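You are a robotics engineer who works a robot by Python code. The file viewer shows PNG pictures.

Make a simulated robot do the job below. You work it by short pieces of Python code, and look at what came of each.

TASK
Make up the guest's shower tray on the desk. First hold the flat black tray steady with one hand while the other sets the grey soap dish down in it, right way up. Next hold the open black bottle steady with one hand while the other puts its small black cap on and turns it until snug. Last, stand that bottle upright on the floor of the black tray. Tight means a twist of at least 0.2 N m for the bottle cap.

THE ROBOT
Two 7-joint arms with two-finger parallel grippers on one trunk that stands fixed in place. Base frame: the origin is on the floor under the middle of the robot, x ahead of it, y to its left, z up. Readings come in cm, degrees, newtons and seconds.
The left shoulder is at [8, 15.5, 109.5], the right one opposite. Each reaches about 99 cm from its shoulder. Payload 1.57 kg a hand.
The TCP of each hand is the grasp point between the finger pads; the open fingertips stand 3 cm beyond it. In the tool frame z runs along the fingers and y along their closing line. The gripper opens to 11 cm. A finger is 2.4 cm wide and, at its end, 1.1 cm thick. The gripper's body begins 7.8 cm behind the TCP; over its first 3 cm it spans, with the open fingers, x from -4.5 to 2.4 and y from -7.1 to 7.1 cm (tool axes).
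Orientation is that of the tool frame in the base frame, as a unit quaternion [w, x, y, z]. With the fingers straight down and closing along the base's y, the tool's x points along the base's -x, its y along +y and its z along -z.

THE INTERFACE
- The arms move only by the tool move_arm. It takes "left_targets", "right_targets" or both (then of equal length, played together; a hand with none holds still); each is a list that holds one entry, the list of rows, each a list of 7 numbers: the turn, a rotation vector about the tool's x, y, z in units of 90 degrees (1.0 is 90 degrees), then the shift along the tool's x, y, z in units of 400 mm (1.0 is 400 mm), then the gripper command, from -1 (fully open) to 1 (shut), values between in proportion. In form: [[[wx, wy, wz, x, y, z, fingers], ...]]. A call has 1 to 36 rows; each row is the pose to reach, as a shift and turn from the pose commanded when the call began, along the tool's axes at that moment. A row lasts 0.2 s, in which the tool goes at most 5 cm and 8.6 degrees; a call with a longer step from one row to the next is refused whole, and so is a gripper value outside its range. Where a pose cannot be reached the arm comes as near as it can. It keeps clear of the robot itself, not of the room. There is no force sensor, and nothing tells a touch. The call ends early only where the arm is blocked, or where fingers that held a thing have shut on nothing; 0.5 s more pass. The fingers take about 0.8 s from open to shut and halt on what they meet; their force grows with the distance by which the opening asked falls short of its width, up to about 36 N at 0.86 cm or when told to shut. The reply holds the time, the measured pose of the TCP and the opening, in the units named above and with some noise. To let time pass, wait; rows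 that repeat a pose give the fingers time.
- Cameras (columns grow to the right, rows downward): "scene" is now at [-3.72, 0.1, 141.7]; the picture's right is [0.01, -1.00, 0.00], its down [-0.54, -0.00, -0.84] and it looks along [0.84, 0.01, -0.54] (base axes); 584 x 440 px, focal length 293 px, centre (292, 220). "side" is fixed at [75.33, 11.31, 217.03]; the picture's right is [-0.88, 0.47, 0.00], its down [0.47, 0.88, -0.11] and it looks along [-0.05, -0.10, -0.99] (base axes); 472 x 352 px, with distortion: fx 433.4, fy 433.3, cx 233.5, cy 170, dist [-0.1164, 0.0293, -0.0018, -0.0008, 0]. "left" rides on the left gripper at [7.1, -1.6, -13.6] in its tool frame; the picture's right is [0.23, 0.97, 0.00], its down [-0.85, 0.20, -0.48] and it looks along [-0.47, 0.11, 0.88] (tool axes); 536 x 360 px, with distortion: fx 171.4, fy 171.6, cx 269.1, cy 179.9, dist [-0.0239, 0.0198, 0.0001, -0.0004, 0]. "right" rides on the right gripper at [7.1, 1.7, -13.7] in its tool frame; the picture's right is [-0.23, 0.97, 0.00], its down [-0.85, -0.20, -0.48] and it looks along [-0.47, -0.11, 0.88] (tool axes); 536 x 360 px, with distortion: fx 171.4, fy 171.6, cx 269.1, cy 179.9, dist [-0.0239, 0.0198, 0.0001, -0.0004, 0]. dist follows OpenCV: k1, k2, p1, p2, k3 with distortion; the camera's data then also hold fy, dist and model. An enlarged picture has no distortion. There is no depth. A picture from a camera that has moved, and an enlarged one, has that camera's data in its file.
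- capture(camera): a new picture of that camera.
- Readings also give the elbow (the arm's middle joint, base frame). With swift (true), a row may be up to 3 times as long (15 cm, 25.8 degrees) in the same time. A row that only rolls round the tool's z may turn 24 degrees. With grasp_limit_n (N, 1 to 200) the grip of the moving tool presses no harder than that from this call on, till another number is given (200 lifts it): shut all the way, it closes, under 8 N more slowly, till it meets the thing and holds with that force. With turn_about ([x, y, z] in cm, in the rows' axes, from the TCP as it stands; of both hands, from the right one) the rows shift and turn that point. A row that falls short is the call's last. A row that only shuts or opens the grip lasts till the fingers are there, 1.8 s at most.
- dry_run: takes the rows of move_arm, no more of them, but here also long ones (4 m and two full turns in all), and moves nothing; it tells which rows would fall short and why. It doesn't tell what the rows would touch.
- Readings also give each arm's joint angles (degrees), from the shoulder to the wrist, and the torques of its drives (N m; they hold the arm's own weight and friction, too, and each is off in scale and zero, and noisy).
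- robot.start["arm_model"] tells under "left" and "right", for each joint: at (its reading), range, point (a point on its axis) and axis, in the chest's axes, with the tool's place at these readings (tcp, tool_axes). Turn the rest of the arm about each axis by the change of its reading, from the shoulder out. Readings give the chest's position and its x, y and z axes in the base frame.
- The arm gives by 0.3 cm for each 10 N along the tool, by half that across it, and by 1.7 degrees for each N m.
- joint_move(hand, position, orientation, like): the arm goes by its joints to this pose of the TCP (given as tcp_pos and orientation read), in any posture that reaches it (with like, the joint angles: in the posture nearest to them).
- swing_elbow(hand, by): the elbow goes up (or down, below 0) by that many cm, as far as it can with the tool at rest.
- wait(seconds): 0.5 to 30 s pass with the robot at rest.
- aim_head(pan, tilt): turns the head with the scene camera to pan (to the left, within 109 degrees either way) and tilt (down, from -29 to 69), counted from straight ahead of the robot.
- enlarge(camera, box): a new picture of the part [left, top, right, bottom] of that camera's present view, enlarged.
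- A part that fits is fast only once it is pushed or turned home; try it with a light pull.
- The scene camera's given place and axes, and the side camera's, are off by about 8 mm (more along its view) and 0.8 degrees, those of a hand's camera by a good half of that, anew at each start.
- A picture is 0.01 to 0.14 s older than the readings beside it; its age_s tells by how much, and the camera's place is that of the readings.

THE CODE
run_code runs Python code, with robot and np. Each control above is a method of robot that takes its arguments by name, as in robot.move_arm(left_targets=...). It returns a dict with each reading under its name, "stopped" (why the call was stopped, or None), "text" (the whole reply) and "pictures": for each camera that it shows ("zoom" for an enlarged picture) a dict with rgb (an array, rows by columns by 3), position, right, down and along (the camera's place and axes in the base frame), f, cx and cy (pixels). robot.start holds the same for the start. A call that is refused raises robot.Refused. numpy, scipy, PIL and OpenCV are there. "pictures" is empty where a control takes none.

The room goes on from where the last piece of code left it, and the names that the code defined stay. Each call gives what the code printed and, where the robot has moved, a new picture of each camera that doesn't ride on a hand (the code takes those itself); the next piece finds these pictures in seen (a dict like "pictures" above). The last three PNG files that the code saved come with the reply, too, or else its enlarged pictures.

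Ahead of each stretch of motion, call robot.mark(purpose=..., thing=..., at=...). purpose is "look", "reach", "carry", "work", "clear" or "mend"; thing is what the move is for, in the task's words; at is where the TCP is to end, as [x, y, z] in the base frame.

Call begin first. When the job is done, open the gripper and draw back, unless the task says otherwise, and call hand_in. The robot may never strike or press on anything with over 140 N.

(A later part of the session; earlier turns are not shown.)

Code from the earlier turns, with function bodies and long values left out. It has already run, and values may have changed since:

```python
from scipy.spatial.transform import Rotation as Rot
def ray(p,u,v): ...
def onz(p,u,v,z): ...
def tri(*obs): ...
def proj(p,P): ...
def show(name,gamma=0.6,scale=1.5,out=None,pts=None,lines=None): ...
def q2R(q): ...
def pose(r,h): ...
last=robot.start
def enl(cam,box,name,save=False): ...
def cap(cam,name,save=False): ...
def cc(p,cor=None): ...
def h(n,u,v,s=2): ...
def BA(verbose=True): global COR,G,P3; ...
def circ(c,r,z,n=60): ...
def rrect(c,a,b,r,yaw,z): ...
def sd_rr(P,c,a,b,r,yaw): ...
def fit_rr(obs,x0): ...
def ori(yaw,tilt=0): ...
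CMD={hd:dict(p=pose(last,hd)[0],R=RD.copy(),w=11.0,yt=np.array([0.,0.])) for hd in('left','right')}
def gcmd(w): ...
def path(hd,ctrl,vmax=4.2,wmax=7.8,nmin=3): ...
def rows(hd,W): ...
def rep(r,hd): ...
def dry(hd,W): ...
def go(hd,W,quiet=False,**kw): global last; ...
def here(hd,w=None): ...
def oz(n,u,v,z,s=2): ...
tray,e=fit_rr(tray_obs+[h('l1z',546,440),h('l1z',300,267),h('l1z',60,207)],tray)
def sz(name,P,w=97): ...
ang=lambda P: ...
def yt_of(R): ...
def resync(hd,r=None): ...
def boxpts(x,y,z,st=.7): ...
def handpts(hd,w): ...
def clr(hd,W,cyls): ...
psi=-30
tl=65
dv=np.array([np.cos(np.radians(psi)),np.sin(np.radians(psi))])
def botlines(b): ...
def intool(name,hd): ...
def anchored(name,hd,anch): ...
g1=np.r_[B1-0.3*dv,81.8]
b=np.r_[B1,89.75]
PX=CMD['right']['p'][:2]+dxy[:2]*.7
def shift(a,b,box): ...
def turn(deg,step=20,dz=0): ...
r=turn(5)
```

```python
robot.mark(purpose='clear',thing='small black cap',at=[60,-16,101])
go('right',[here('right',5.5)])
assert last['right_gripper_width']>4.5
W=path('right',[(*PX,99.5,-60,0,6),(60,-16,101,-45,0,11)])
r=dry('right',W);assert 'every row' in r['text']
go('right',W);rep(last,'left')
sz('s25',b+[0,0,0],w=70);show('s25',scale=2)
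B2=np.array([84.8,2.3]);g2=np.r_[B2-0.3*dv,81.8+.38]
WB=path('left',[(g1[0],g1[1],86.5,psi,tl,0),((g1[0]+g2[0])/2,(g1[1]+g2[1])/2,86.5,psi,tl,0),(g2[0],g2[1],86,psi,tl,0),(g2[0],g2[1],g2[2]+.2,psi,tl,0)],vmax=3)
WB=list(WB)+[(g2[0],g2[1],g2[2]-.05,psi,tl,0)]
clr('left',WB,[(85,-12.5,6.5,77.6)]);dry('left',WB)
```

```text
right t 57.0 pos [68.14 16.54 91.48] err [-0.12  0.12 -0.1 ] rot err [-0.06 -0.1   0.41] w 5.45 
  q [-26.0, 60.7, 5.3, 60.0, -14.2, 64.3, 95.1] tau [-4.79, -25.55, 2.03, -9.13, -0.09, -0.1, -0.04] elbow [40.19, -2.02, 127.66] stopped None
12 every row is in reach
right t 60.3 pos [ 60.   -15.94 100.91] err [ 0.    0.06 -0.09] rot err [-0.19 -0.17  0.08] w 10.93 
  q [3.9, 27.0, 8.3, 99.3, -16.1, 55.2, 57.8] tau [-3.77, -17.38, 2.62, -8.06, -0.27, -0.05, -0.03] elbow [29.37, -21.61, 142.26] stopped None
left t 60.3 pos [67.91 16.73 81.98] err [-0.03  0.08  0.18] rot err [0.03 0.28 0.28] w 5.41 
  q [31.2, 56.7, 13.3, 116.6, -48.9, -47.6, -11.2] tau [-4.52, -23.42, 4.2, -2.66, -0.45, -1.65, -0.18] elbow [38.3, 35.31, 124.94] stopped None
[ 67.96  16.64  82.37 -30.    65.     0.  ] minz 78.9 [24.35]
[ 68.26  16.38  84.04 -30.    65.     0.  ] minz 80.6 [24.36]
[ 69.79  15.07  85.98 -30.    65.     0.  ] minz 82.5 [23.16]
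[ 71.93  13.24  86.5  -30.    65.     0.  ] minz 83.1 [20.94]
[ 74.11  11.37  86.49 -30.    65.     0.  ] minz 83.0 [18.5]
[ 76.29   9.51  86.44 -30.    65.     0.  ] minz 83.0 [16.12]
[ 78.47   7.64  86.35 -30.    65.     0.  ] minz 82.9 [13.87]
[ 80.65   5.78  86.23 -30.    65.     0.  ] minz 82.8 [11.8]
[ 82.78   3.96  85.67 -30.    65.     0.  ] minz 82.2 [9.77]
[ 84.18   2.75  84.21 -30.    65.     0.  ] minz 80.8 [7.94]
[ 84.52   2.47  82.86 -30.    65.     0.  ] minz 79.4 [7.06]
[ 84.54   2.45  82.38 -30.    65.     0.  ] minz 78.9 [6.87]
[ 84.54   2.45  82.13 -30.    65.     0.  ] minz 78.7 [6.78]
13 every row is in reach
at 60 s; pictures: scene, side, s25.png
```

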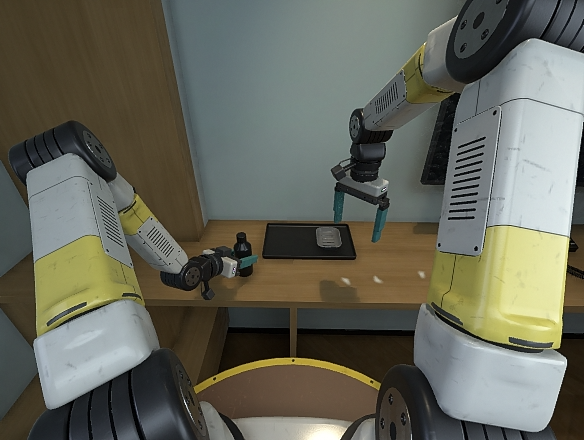

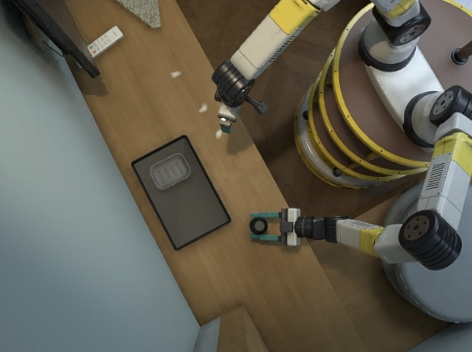

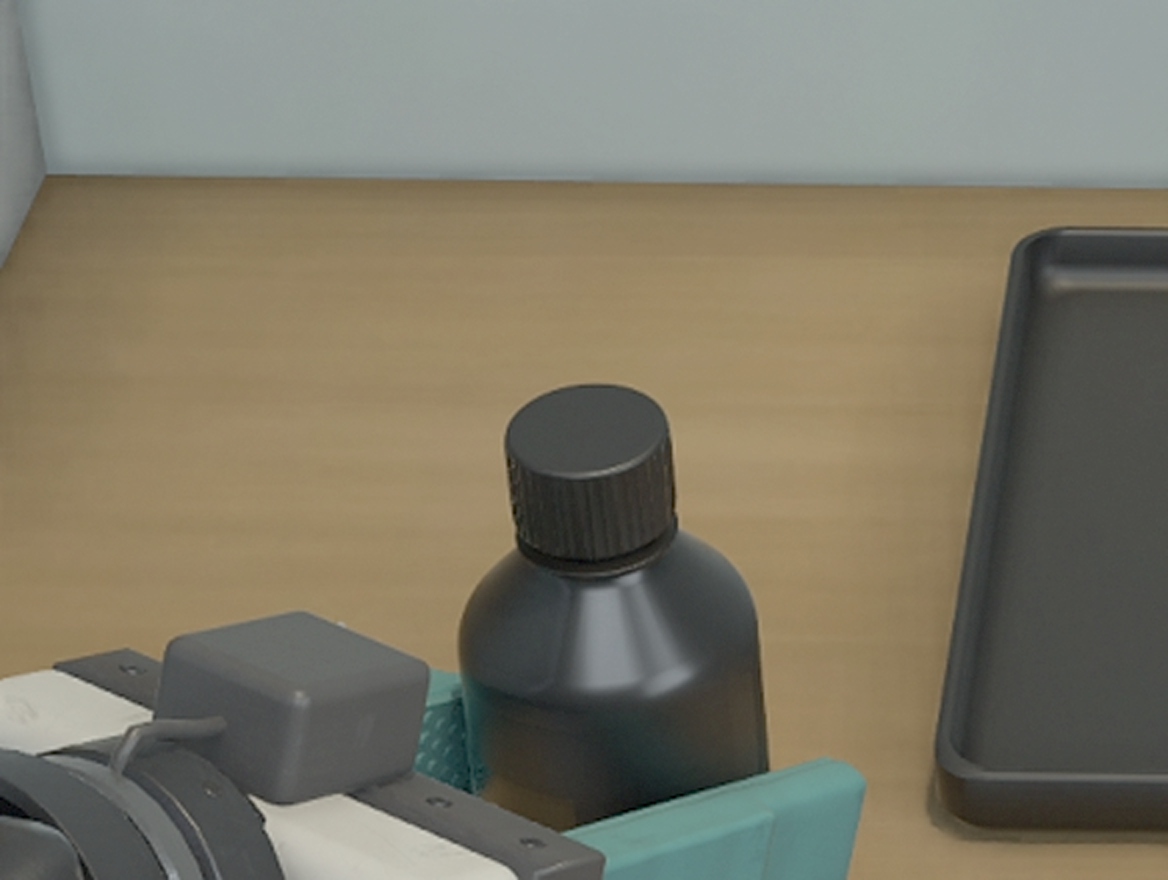

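```python
robot.mark(purpose='carry',thing='black bottle',at=[float(x) for x in g2])
go('left',WB)
b2=np.r_[B2,90.15]
enl('left',[150,60,390,220],'l26');print('label',shift('l20','l26',[268,225,330,305]));show('l26',scale=2)
sz('s26',b2+[0,-3,-8]);show('s26',scale=2)
```

```text
left t 63.2 pos [84.55  2.32 82.2 ] err [ 0.01 -0.13  0.07] rot err [-0.12  0.22  0.08] w 5.41 
  q [12.2, 68.0, 17.5, 85.9, -36.9, -29.6, -6.6] tau [-5.1, -27.21, 4.52, -6.17, -0.23, -1.59, -0.18] elbow [44.86, 24.11, 119.55] stopped None
label [-0.02 -0.03  0.98]
at 63 s; pictures: scene, side, l26.png, s26.png
```

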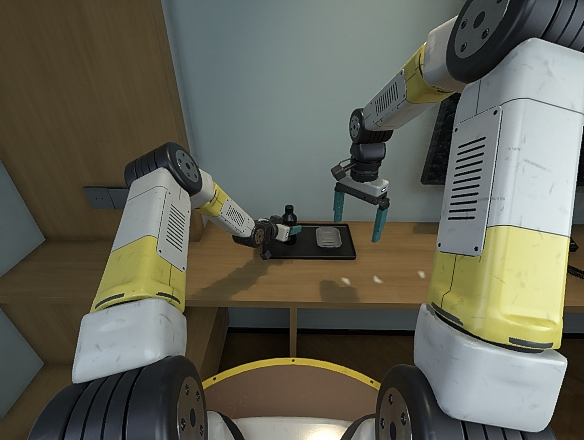

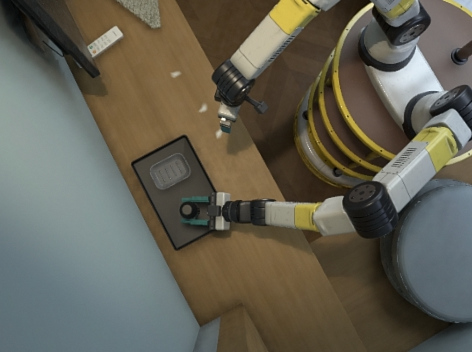

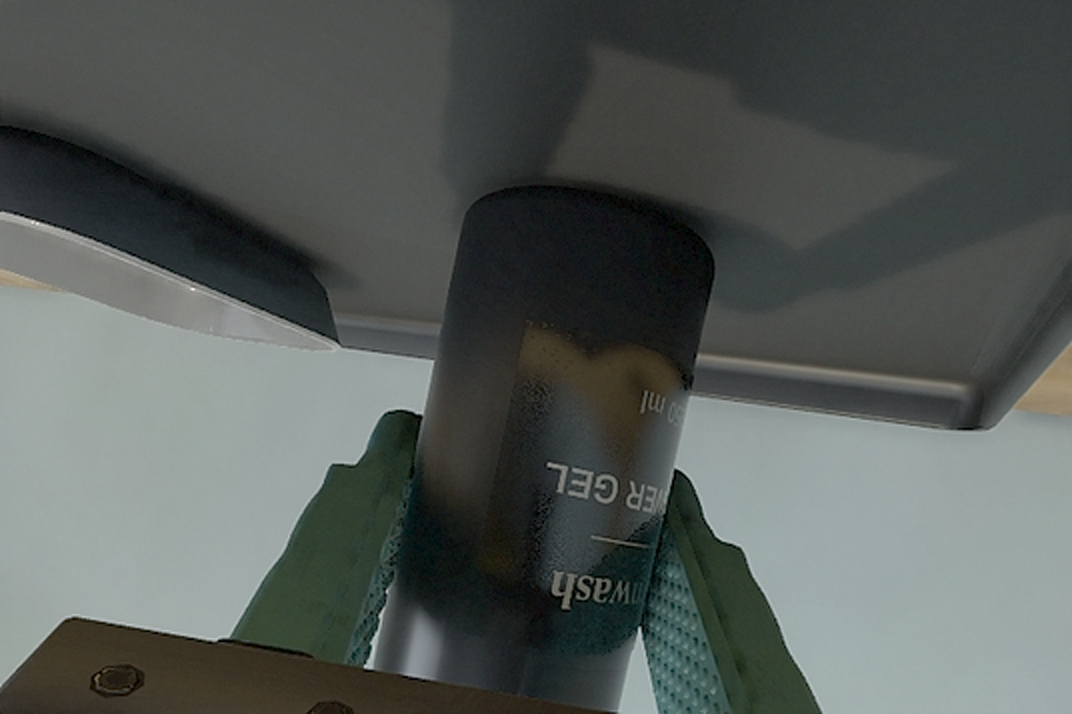

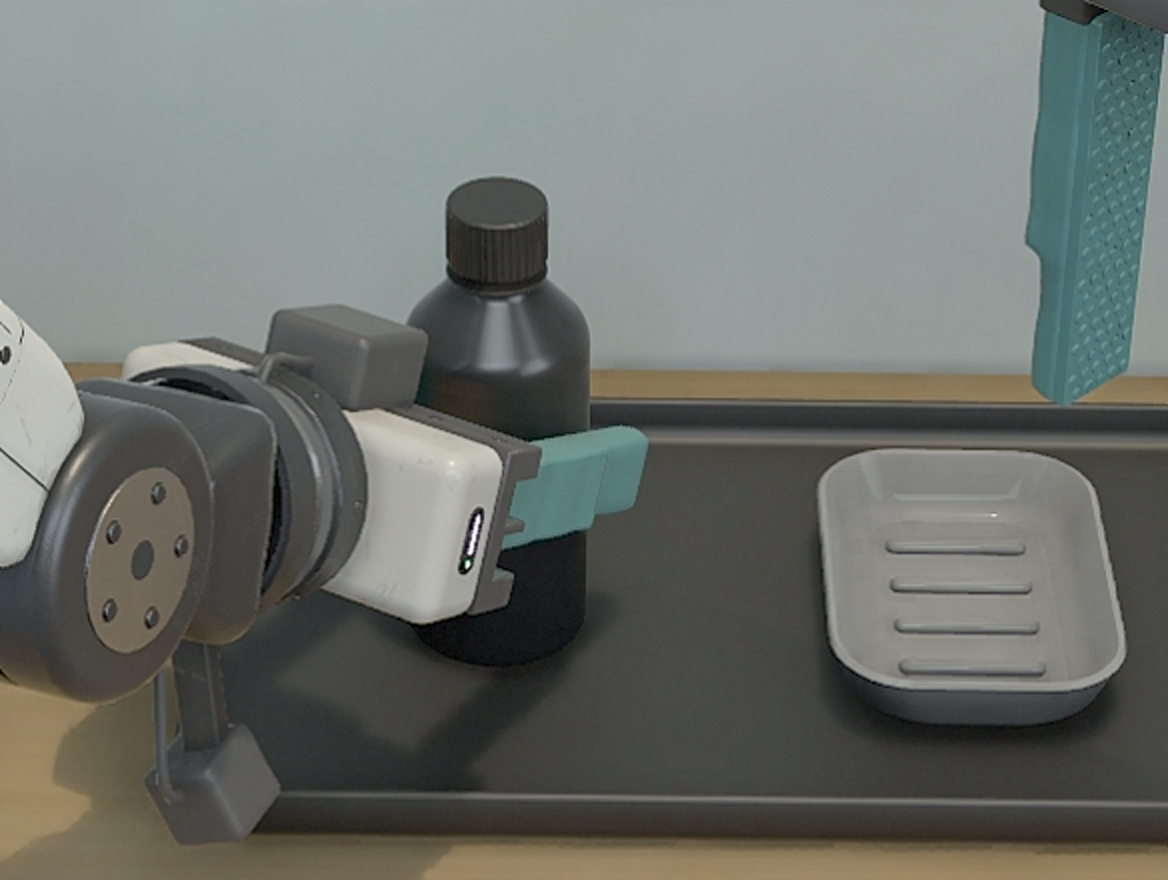

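```python
e1=np.r_[g2[:2]-9*dv,86.2];e2=np.r_[g2[:2]-20*dv,97]
robot.mark(purpose='clear',thing='black bottle',at=[float(x) for x in e2])
go('left',[here('left',11)])
assert last['left_gripper_width']>10
W=path('left',[(*e1,psi,tl,11),(*e2,psi,55,11)])
r=dry('left',W);assert 'every row' in r['text']
go('left',W)
sz('s27',[85,-5,81],w=125);show('s27',scale=2,lines=[proj(cc('s27'),rrect(tray,*tray[2:]))])
enl('side',[120,125,245,260],'d27');show('d27',scale=2)
```

```text
left t 65.0 pos [84.48  2.59 82.28] err [-0.06  0.14  0.15] rot err [ 0.11 -0.27  0.17] w 10.95 
  q [12.3, 68.2, 17.4, 85.9, -37.0, -30.0, -6.8] tau [-5.56, -27.74, 4.66, -5.5, -0.28, -1.49, -0.13] elbow [45.1, 24.2, 119.47] stopped None
9 every row is in reach
left t 67.3 pos [67.09 12.44 96.99] err [-0.13 -0.01 -0.01] rot err [-0.14 -0.01 -0.14] w 10.95 
  q [28.0, 32.0, 23.0, 123.3, -45.2, -22.8, 2.1] tau [-3.5, -19.33, 3.58, -5.84, -0.2, -1.37, -0.11] elbow [29.86, 30.25, 138.87] stopped None
at 67 s; pictures: scene, side, s27.png, d27.png
```

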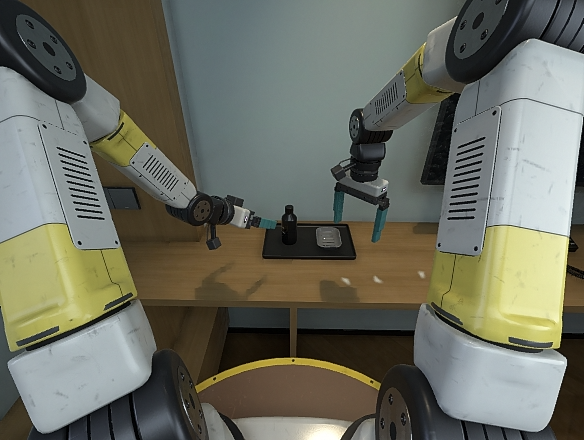

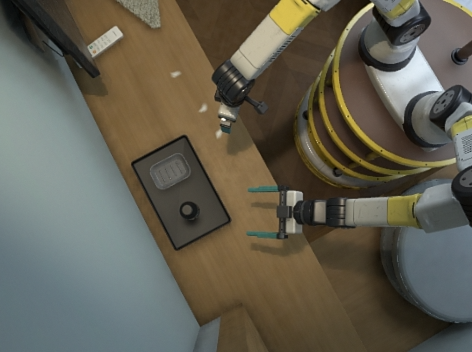

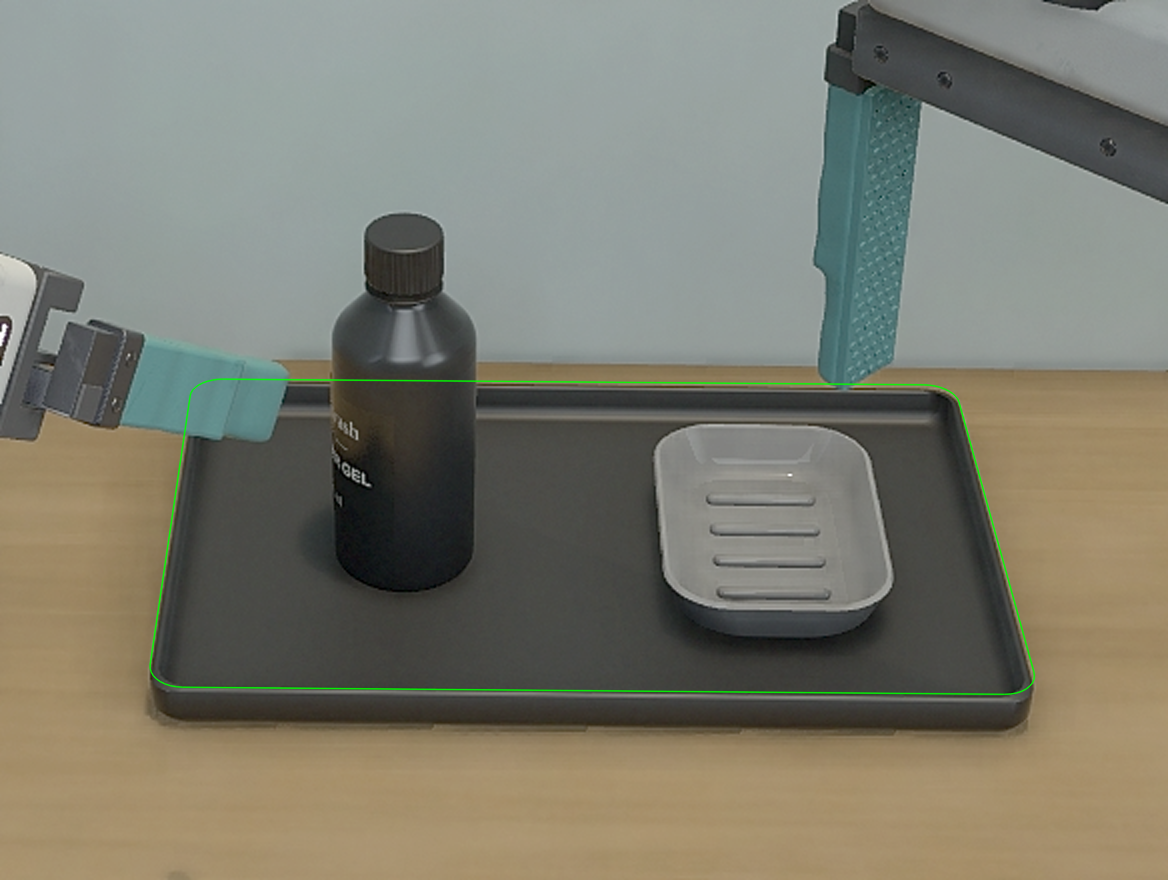

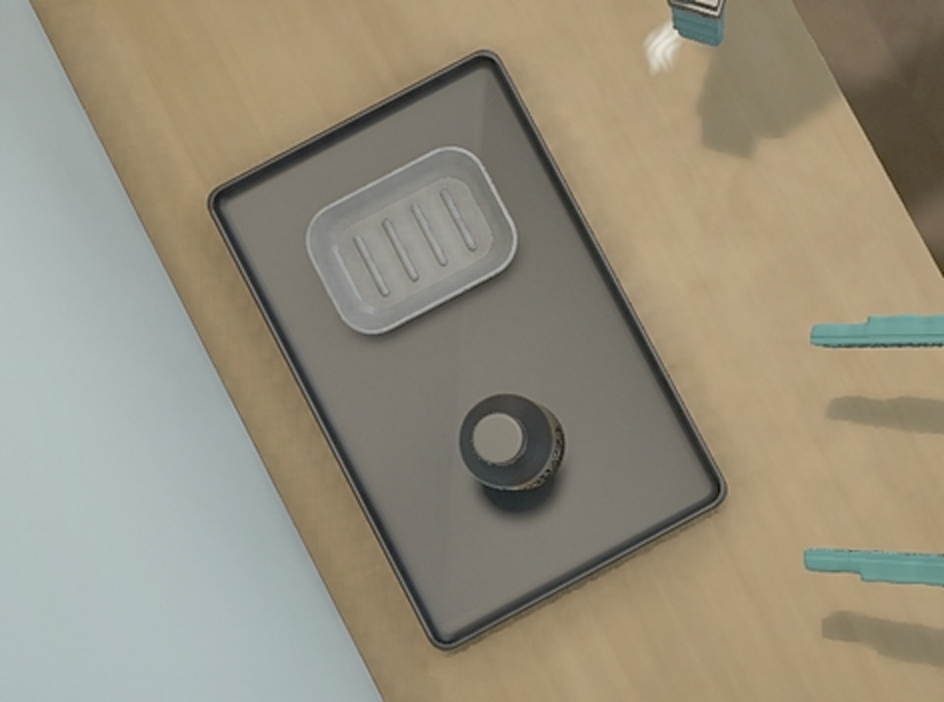

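Request:
hand_in()

```text
Handed in.
```

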